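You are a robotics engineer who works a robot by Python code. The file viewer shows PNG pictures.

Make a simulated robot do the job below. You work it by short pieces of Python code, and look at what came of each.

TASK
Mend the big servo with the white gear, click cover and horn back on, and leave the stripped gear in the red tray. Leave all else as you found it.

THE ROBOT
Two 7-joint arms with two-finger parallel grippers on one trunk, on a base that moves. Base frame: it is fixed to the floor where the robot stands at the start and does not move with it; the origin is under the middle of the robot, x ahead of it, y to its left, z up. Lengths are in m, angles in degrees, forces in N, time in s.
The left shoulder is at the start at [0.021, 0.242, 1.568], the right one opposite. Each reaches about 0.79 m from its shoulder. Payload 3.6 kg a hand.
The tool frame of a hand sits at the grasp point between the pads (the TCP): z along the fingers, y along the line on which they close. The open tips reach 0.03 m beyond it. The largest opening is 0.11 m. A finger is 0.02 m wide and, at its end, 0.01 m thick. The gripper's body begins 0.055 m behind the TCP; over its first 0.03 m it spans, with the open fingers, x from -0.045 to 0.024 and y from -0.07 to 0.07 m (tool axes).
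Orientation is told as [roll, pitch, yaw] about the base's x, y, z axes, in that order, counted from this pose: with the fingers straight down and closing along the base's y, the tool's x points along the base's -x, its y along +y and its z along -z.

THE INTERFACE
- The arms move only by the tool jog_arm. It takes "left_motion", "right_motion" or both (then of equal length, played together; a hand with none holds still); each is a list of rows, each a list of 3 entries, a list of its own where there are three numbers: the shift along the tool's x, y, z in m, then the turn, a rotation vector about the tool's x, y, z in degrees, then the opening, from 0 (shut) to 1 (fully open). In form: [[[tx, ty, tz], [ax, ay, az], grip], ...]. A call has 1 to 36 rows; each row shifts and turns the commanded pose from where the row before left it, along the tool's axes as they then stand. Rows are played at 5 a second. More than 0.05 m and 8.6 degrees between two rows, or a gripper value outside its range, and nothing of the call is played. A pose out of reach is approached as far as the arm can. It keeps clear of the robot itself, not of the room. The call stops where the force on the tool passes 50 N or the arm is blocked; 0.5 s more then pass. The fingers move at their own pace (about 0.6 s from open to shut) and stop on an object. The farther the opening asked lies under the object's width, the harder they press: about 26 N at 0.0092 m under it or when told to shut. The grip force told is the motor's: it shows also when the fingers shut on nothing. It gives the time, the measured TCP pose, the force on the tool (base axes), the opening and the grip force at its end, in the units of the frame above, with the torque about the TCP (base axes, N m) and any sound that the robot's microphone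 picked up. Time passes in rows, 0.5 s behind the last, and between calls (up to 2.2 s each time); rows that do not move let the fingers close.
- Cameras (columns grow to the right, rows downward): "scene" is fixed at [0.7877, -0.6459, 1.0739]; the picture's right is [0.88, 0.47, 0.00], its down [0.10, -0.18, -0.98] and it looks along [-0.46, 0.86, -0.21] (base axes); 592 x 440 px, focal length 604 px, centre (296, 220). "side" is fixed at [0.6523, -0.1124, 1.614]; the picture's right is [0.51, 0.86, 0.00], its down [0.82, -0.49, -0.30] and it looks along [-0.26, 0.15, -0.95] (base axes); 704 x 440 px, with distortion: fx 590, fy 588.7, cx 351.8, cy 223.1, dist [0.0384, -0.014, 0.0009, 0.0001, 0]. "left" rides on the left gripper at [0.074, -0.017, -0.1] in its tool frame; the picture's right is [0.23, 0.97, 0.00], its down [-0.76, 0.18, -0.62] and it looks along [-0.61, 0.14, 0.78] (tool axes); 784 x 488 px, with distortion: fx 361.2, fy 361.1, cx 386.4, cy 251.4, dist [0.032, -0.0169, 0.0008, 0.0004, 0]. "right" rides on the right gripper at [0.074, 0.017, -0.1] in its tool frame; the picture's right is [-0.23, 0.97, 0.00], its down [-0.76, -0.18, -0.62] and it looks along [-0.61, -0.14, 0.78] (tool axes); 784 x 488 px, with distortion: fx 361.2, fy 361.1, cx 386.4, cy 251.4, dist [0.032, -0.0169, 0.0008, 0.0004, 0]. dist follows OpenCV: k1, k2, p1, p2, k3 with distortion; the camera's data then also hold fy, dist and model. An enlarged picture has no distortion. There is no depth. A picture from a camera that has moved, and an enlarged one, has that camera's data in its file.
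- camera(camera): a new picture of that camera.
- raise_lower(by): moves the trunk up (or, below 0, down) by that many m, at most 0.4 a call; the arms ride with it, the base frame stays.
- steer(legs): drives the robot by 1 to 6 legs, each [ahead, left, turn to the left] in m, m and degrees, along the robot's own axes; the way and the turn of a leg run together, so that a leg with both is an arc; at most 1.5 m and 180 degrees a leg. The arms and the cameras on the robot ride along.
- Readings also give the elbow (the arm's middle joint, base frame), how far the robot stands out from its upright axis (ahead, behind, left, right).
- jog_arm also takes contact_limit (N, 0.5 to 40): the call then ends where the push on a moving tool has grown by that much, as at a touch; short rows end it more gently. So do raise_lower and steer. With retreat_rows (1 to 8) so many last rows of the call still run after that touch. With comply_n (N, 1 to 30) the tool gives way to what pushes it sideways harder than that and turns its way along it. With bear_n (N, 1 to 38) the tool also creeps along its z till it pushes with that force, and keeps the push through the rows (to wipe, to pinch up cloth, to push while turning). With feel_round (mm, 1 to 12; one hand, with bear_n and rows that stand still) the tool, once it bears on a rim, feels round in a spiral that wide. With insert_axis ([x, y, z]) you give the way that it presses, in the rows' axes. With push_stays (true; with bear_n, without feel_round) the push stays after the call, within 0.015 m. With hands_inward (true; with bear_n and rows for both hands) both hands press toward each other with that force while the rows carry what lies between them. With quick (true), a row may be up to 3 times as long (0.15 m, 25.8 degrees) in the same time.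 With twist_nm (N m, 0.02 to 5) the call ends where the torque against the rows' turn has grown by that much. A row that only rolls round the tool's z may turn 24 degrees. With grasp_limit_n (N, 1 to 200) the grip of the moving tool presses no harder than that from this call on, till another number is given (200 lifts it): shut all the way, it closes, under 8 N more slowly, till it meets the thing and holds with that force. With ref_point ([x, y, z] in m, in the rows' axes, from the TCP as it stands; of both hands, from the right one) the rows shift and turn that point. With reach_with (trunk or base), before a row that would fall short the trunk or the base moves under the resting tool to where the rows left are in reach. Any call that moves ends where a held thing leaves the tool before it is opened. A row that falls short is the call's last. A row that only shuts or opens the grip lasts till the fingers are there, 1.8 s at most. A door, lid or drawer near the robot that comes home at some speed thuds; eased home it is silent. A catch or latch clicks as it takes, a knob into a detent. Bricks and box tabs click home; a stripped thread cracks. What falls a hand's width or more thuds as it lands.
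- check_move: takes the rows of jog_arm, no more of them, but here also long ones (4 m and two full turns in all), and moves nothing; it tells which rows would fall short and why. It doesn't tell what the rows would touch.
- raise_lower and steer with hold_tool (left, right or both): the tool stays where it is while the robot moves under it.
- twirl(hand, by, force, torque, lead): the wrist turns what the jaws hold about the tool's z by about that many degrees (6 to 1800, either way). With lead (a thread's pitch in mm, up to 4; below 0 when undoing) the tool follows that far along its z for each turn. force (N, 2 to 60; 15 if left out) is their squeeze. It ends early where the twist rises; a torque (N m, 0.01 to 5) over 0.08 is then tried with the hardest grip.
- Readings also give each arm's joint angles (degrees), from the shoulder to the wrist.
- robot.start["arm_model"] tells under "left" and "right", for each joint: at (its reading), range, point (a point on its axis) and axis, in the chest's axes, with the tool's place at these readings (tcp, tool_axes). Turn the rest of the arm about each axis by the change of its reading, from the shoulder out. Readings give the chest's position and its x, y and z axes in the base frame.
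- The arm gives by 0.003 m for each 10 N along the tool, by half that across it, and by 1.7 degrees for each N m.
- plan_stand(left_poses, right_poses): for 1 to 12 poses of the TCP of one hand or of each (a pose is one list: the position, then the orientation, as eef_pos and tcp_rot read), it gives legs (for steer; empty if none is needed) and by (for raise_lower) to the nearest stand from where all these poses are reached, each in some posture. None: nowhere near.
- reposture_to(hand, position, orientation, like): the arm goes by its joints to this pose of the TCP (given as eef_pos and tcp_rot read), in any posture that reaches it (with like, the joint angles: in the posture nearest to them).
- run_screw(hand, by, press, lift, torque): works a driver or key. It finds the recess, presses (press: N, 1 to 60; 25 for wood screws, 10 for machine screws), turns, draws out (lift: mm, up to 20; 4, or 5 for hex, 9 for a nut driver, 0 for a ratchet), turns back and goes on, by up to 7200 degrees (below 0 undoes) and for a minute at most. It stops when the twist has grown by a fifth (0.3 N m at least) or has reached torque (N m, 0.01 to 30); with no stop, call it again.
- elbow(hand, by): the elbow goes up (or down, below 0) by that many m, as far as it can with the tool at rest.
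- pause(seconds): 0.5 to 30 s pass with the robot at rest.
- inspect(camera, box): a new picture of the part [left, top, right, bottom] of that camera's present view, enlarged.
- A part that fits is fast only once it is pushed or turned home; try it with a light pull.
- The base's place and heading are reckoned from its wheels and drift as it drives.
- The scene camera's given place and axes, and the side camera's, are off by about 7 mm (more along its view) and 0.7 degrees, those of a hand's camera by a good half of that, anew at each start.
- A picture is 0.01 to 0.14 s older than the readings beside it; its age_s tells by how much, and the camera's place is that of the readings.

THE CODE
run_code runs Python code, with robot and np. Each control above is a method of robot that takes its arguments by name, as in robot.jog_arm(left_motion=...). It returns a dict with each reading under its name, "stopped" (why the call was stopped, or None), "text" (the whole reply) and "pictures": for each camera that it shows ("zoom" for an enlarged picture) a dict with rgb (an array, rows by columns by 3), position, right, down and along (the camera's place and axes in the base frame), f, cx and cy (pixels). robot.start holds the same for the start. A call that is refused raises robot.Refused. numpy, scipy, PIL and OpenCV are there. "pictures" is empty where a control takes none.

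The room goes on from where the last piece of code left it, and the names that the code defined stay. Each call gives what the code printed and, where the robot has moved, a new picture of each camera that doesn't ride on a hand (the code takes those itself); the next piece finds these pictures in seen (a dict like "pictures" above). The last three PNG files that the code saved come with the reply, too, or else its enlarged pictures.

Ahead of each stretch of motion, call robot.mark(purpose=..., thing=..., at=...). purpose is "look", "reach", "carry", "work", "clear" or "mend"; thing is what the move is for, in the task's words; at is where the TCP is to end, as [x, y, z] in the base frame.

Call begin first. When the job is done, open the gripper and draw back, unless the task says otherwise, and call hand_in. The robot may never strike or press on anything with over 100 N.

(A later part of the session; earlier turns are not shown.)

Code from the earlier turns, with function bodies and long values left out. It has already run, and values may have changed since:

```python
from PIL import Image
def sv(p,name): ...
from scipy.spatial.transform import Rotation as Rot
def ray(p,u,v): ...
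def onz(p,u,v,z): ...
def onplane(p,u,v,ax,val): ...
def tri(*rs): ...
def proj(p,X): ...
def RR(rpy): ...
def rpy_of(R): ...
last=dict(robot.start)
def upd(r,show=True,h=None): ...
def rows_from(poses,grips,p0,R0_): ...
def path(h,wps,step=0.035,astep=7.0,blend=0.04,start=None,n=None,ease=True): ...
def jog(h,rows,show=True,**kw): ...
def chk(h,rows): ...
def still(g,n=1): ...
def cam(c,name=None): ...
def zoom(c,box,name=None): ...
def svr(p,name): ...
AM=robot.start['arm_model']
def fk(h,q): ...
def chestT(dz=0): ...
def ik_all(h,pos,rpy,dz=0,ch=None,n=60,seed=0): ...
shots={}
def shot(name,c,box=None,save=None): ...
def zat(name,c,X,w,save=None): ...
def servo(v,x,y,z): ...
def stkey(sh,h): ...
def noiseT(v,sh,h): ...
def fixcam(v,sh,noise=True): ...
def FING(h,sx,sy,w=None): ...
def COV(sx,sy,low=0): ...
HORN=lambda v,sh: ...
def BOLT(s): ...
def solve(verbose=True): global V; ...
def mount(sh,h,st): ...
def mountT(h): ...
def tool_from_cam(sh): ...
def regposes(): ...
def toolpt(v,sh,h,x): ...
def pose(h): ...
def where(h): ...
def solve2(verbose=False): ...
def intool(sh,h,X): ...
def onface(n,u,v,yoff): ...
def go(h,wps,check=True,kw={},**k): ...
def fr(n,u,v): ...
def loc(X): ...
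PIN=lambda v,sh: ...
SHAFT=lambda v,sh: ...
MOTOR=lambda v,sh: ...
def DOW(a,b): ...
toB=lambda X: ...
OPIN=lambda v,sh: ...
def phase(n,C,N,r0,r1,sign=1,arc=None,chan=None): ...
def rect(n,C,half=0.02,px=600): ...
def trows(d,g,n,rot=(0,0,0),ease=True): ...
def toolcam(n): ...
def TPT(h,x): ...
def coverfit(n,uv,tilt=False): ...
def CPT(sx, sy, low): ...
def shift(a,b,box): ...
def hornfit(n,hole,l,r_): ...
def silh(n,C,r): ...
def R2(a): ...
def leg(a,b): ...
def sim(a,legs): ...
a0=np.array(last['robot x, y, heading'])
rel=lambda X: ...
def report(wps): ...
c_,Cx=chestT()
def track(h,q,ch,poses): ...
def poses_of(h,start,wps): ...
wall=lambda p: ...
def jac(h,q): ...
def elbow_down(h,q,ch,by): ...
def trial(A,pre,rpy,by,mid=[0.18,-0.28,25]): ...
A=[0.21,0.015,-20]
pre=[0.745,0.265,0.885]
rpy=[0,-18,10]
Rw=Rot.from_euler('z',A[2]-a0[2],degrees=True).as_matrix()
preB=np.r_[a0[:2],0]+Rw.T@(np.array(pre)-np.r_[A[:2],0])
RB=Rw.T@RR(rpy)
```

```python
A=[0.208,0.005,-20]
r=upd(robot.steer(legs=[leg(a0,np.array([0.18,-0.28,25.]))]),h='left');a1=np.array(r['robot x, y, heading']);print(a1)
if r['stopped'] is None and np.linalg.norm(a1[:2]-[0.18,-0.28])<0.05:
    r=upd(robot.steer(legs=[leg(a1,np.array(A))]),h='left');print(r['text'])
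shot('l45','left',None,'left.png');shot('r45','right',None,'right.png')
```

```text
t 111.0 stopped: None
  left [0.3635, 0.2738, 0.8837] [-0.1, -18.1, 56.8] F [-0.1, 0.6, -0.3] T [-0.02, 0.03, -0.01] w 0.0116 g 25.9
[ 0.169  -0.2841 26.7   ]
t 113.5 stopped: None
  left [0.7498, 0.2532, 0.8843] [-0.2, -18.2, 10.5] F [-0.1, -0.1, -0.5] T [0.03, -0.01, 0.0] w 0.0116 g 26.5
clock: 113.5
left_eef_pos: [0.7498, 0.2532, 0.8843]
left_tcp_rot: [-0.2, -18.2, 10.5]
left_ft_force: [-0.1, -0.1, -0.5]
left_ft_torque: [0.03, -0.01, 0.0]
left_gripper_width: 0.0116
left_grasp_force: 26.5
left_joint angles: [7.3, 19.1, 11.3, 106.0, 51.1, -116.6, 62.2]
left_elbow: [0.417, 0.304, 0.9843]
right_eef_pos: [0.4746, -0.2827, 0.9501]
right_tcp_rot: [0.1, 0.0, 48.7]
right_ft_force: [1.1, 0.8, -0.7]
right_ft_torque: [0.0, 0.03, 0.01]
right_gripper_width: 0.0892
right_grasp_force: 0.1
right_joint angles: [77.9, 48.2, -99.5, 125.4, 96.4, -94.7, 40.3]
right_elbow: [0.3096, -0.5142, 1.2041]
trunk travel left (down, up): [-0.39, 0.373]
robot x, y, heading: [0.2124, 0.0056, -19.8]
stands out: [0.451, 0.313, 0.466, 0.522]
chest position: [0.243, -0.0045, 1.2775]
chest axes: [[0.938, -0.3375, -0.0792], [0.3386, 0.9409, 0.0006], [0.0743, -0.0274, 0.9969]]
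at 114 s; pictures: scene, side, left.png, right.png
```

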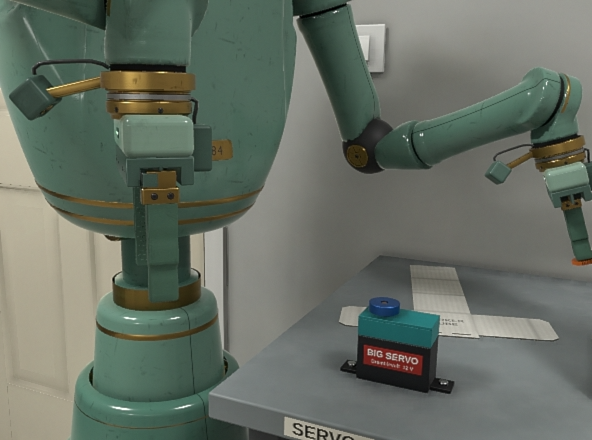

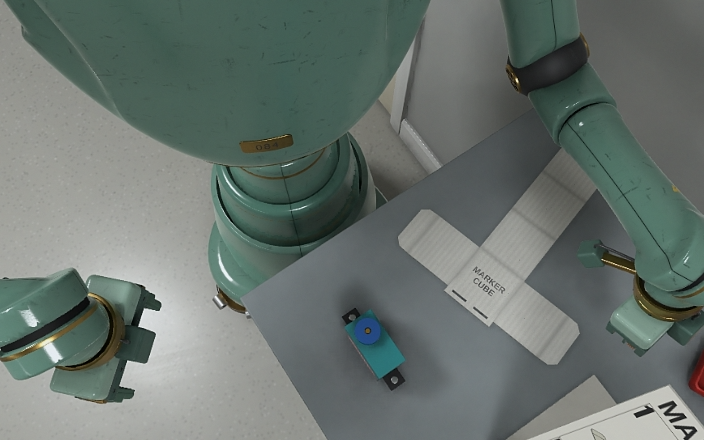

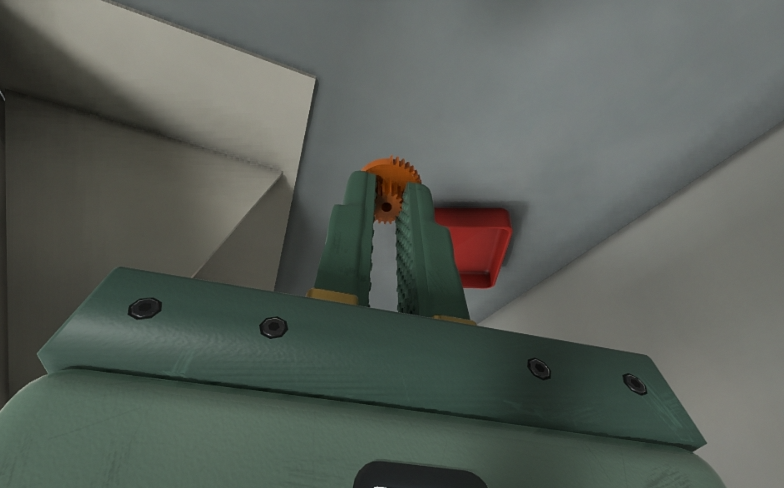

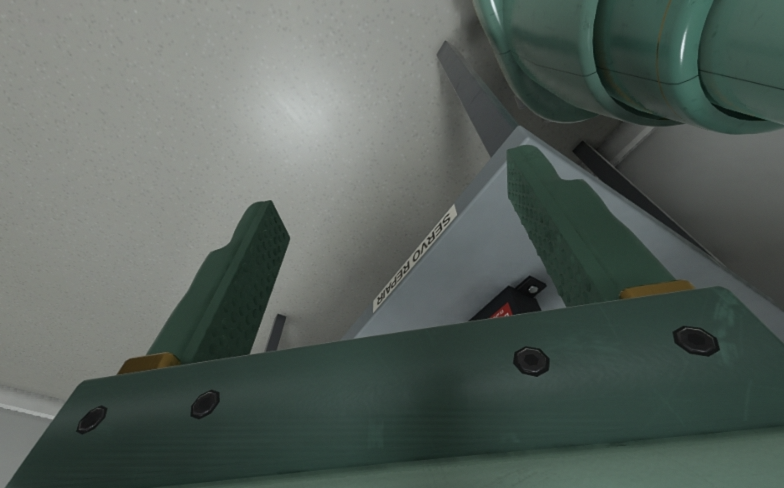

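```python
zat('l46','left',(460,245),180,'z1.png')
c=fixcam(V,shots['l45'],noise=False)
print('base corner',onz(c,317,78,.765),'support foot',onz(c,282,173,.765),'wall',onz(c,784,122,.76),onz(c,600,248,.76),onz(c,480,325,.76))
for z in (.775,.78): print('rim',onz(c,513,228,z),onz(c,494,288,z),onz(c,448,226,z),'foot',onz(c,510,209,.76))
cs=fixcam(V,shots['t43b']);print('side(B frame): base corner',onz(cs,131,271,.765),'tray',onz(cs,580,330,.76),onz(cs,684,95,.76),onz(cs,613,325,.778))
```

```text
base corner [0.7782 0.2127 0.765 ] support foot [0.8643 0.2072 0.765 ] wall [0.6865 0.4703 0.76  ] [0.827  0.4873 0.76  ] [1.0305 0.5036 0.76  ]
rim [0.8259 0.3887 0.775 ] [0.9147 0.4374 0.775 ] [0.8486 0.3424 0.775 ] foot [0.8217 0.3843 0.76  ]
rim [0.8211 0.384  0.78  ] [0.9075 0.4315 0.78  ] [0.8432 0.339  0.78  ] foot [0.8217 0.3843 0.76  ]
side(B frame): base corner [0.7934 0.19   0.765 ] tray [0.8729 0.29   0.76  ] [0.8383 0.3592 0.76  ] [0.8721 0.2901 0.778 ]
at 114 s; pictures: z1.png
```

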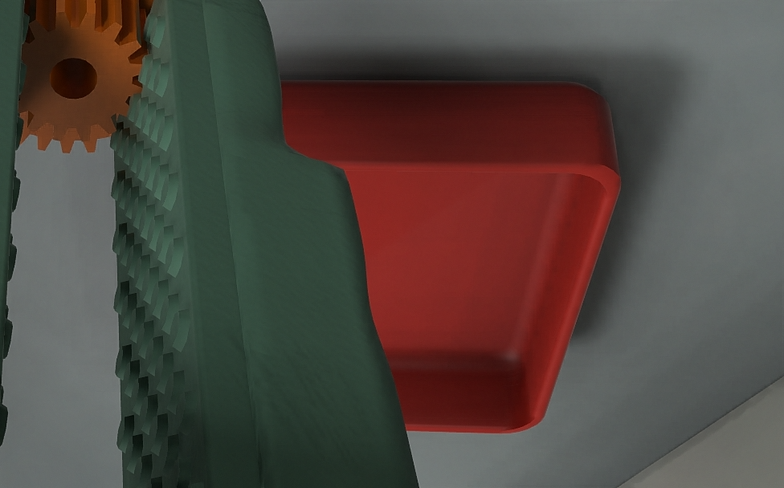

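```python
rp=[0,-13,10];gz=RR(rp)[:,2]
TT=np.array([0.879,0.365,0.767])-0.038*gz;print(TT)
wps=[([TT[0],TT[1],0.868],rp,0.0),([TT[0],TT[1],0.835],)]
q,E=track('left',last['left_joint angles'],chestT(),poses_of('left',pose('left'),wps+[(TT-[0,0,0.006],)]));print(q.round(0),E[E[:,1].argmax()])
t=robot.check_move(left_motion=path('left',wps+[(TT-[0,0,0.006],)]))['text'];print(t)
if 'every row is in reach' in t and E[:,1].max()<0.37:
    robot.mark(purpose='carry',thing='stripped gear',at=[float(x) for x in TT])
    go('left',wps,step=0.03,blend=0.025);where('left');print(last['left_elbow'])
    shot('l47','left',None,'left.png')
```

```text
[0.8706 0.3635 0.804 ]
[ 37.  31.   4.  40.  45. -77.  26.] [0.5308 0.3283 1.0516]
every row is in reach
t 115.6 stopped: None
  left [0.8693, 0.3634, 0.8354] [-0.1, -13.2, 10.1] F [-0.4, -0.5, 0.3] T [0.01, 0.0, -0.03] w 0.0116 g 25.8
   left joints allow a turn about the tool's z of : [210.0, -190.0]
  cam-pose left [0.87   0.3628 0.8361] [ -0.09 -13.29  10.17]
[0.5399, 0.3212, 1.0603]
at 116 s; pictures: scene, side, left.png
```

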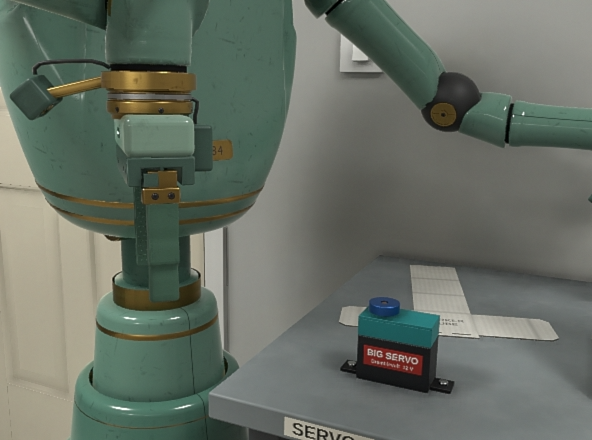

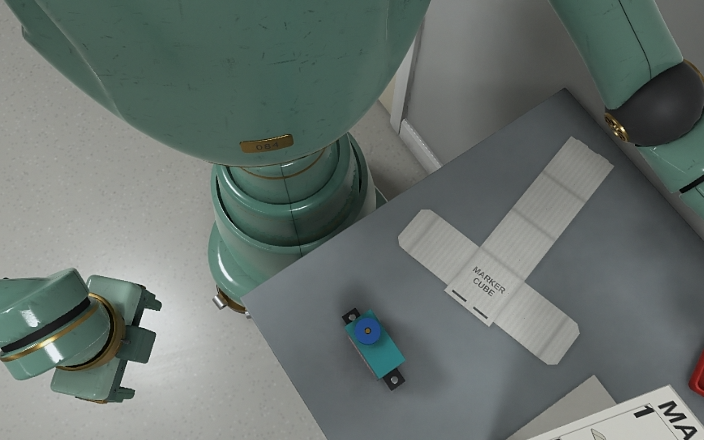

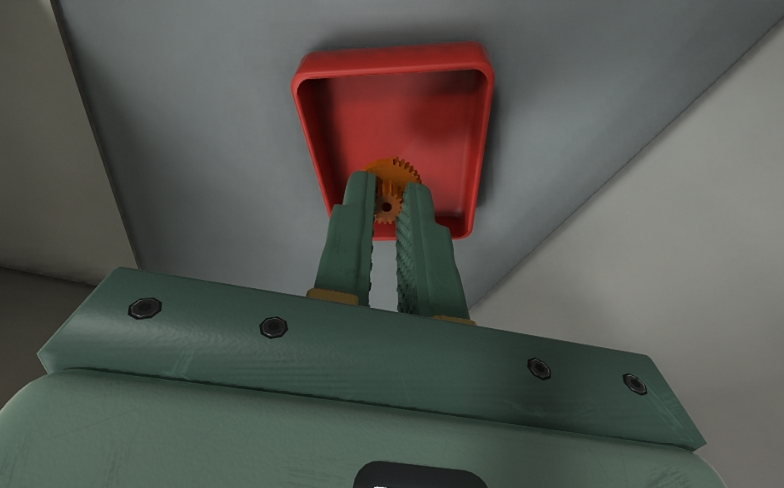

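```python
c=fixcam(V,shots['l47'],noise=False);print([onz(c,u,v,.78).round(3) for u,v in[(290,76),(496,64),(472,239)]])
p,R=pose('left');dn=R.T@[0,0,-1]
rows=[[[float(x) for x in dn*d],[0,0,0],0.0] for d in [.005]*5+[.002]*7]
jog('left',rows,contact_limit=3);where('left')
shot('l48','left',None,'left.png')
```

```text
[array([0.858, 0.312, 0.78 ]), array([0.821, 0.382, 0.78 ]), array([0.908, 0.431, 0.78 ])]
t 118.2 stopped: stopped in row 11 (left hand): the force on the tool changed by as much as was asked; the commanded pose now lies on the row's line, as far along as the tool got
  left [0.8705, 0.3645, 0.804] [0.0, -13.2, 10.1] F [-0.9, 0.9, 1.0] T [0.03, 0.0, 0.01] w 0.0116 g 26.2
   left joints allow a turn about the tool's z of : [200.0, -180.0]
   stopped in row 11 (left hand) : the force on the tool changed by as much as was asked; the commanded pose now lies on the row's line, as far along as the tool got
  cam-pose left [0.8713 0.3635 0.805 ] [ -0.04 -13.28  10.07]
at 118 s; pictures: scene, side, left.png
```

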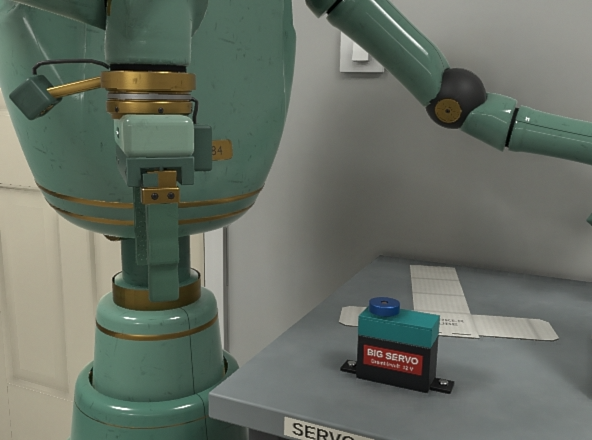

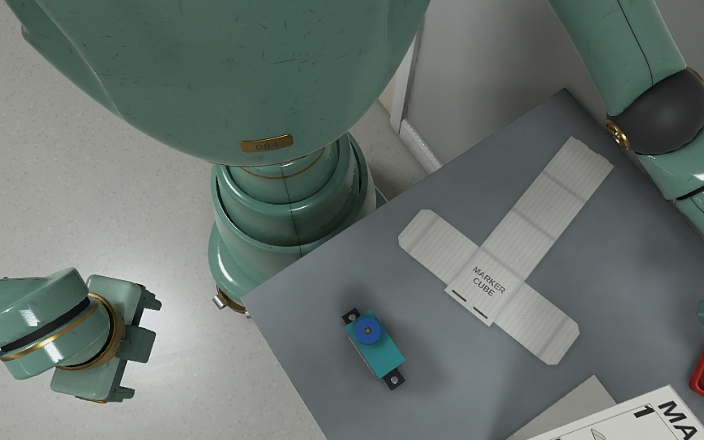

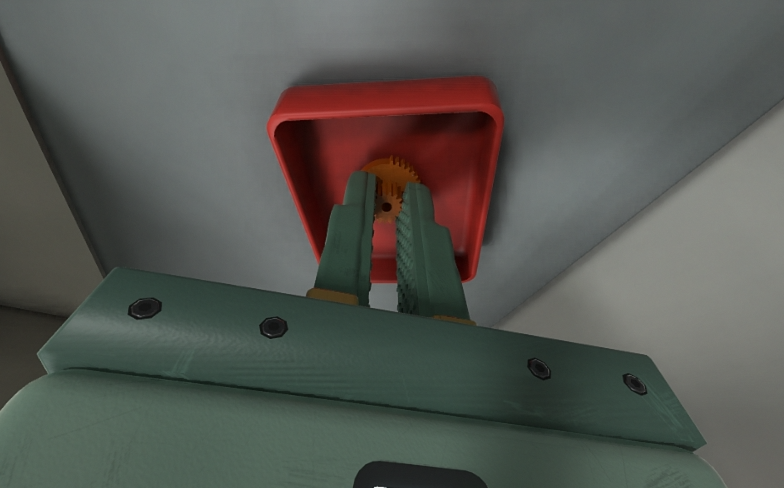

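```python
wps=[([0.862,0.361,0.865],None,0.27),([0.74,0.295,0.895],[0,-18,10],0.7)]
q,E=track('left',last['left_joint angles'],chestT(),poses_of('left',pose('left'),wps));print(q.round(0),E[E[:,1].argmax()])
robot.mark(purpose='clear',thing='stripped gear',at=[0.74,0.295,0.895])
jog('left',still(0.25,1))
if E[:,1].max()<0.36:
    go('left',wps,step=0.03,blend=0.025);print(last['left_elbow'])
zat('l49','left',[0.882,0.372,0.77],260,'z1.png')
shot('s49','scene',[335,290,460,400]);shot('t49','side',[325,298,435,398]);shot('t49b','side',[644,320,704,410])
Image.fromarray(np.hstack([shots['ZC']['rgb'],shots['s49']['rgb']]).astype(np.uint8)).save('z2.png')
Image.fromarray(np.hstack([shots['t43b']['rgb'],shots['t49b']['rgb']]).astype(np.uint8)).save('z3.png')
print('horn',shift('ZC','s49',(170,20,320,115)),'cover',shift('ZC','s49',(380,85,480,240)))
```

```text
[   4.   23.   16.  108.   57. -117.   60.] [0.4724 0.335  1.0165]
t 118.9 stopped: None
  left [0.8704, 0.3645, 0.804] [0.0, -13.1, 10.0] F [-0.2, 0.6, -0.5] T [-0.03, -0.03, 0.0] w 0.0276 g 0.1
   left_mean force : [-0.38, 0.2, 0.88]
   right_mean force : [-0.22, 0.01, 0.38]
   left joints allow a turn about the tool's z of : [200.0, -180.0]
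t 120.9 stopped: None
  left [0.7365, 0.2968, 0.8947] [0.0, -17.8, 9.9] F [0.2, 0.0, -0.4] T [0.03, 0.0, -0.02] w 0.0768 g 0.1
   left joints allow a turn about the tool's z of : [260.0, -140.0]
[0.4069, 0.3285, 0.9907]
horn (0.968, array([ 0.2 , -0.09], dtype=float32)) cover (0.992, array([-0.22, -0.02], dtype=float32))
at 121 s; pictures: scene, side, z1.png, z2.png, z3.png
```

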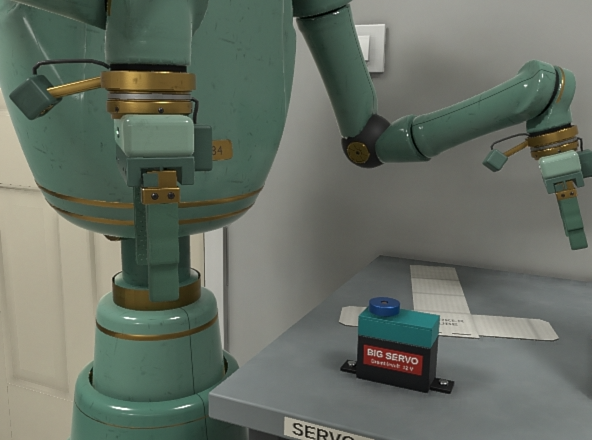

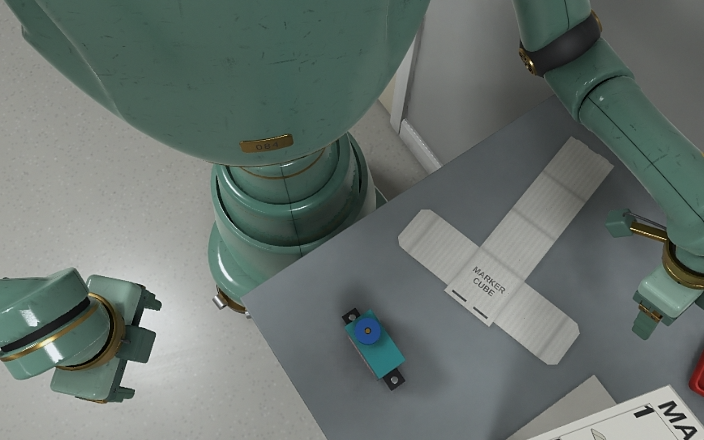

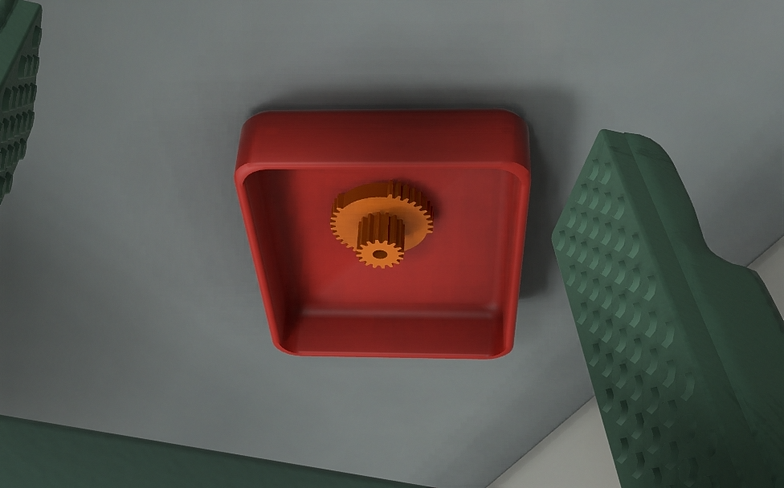

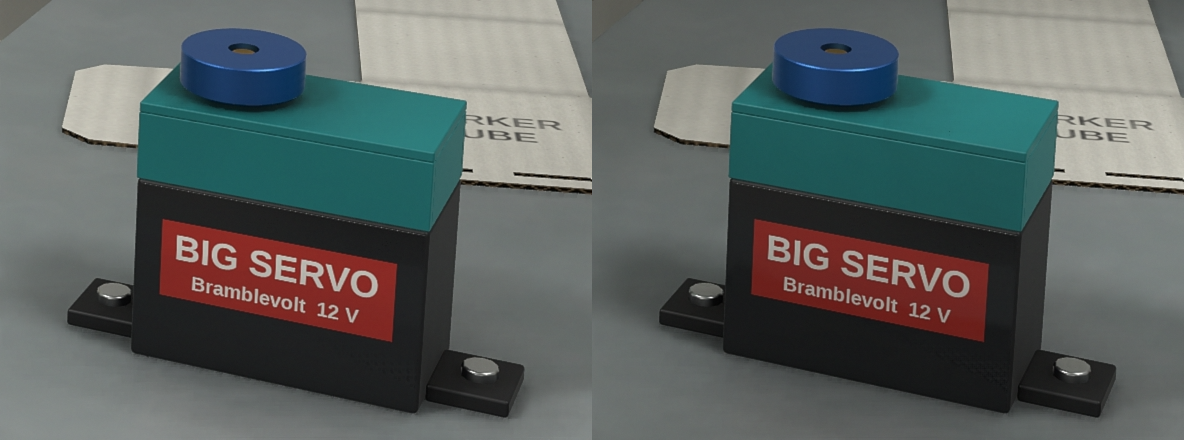

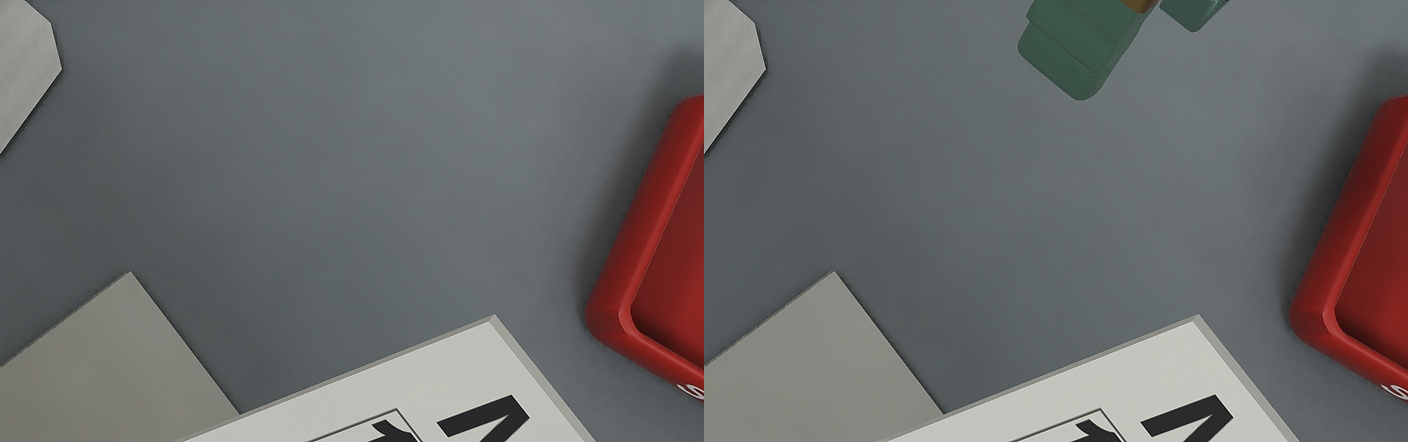

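Request:
hand_in()

```text
Handed in.
```

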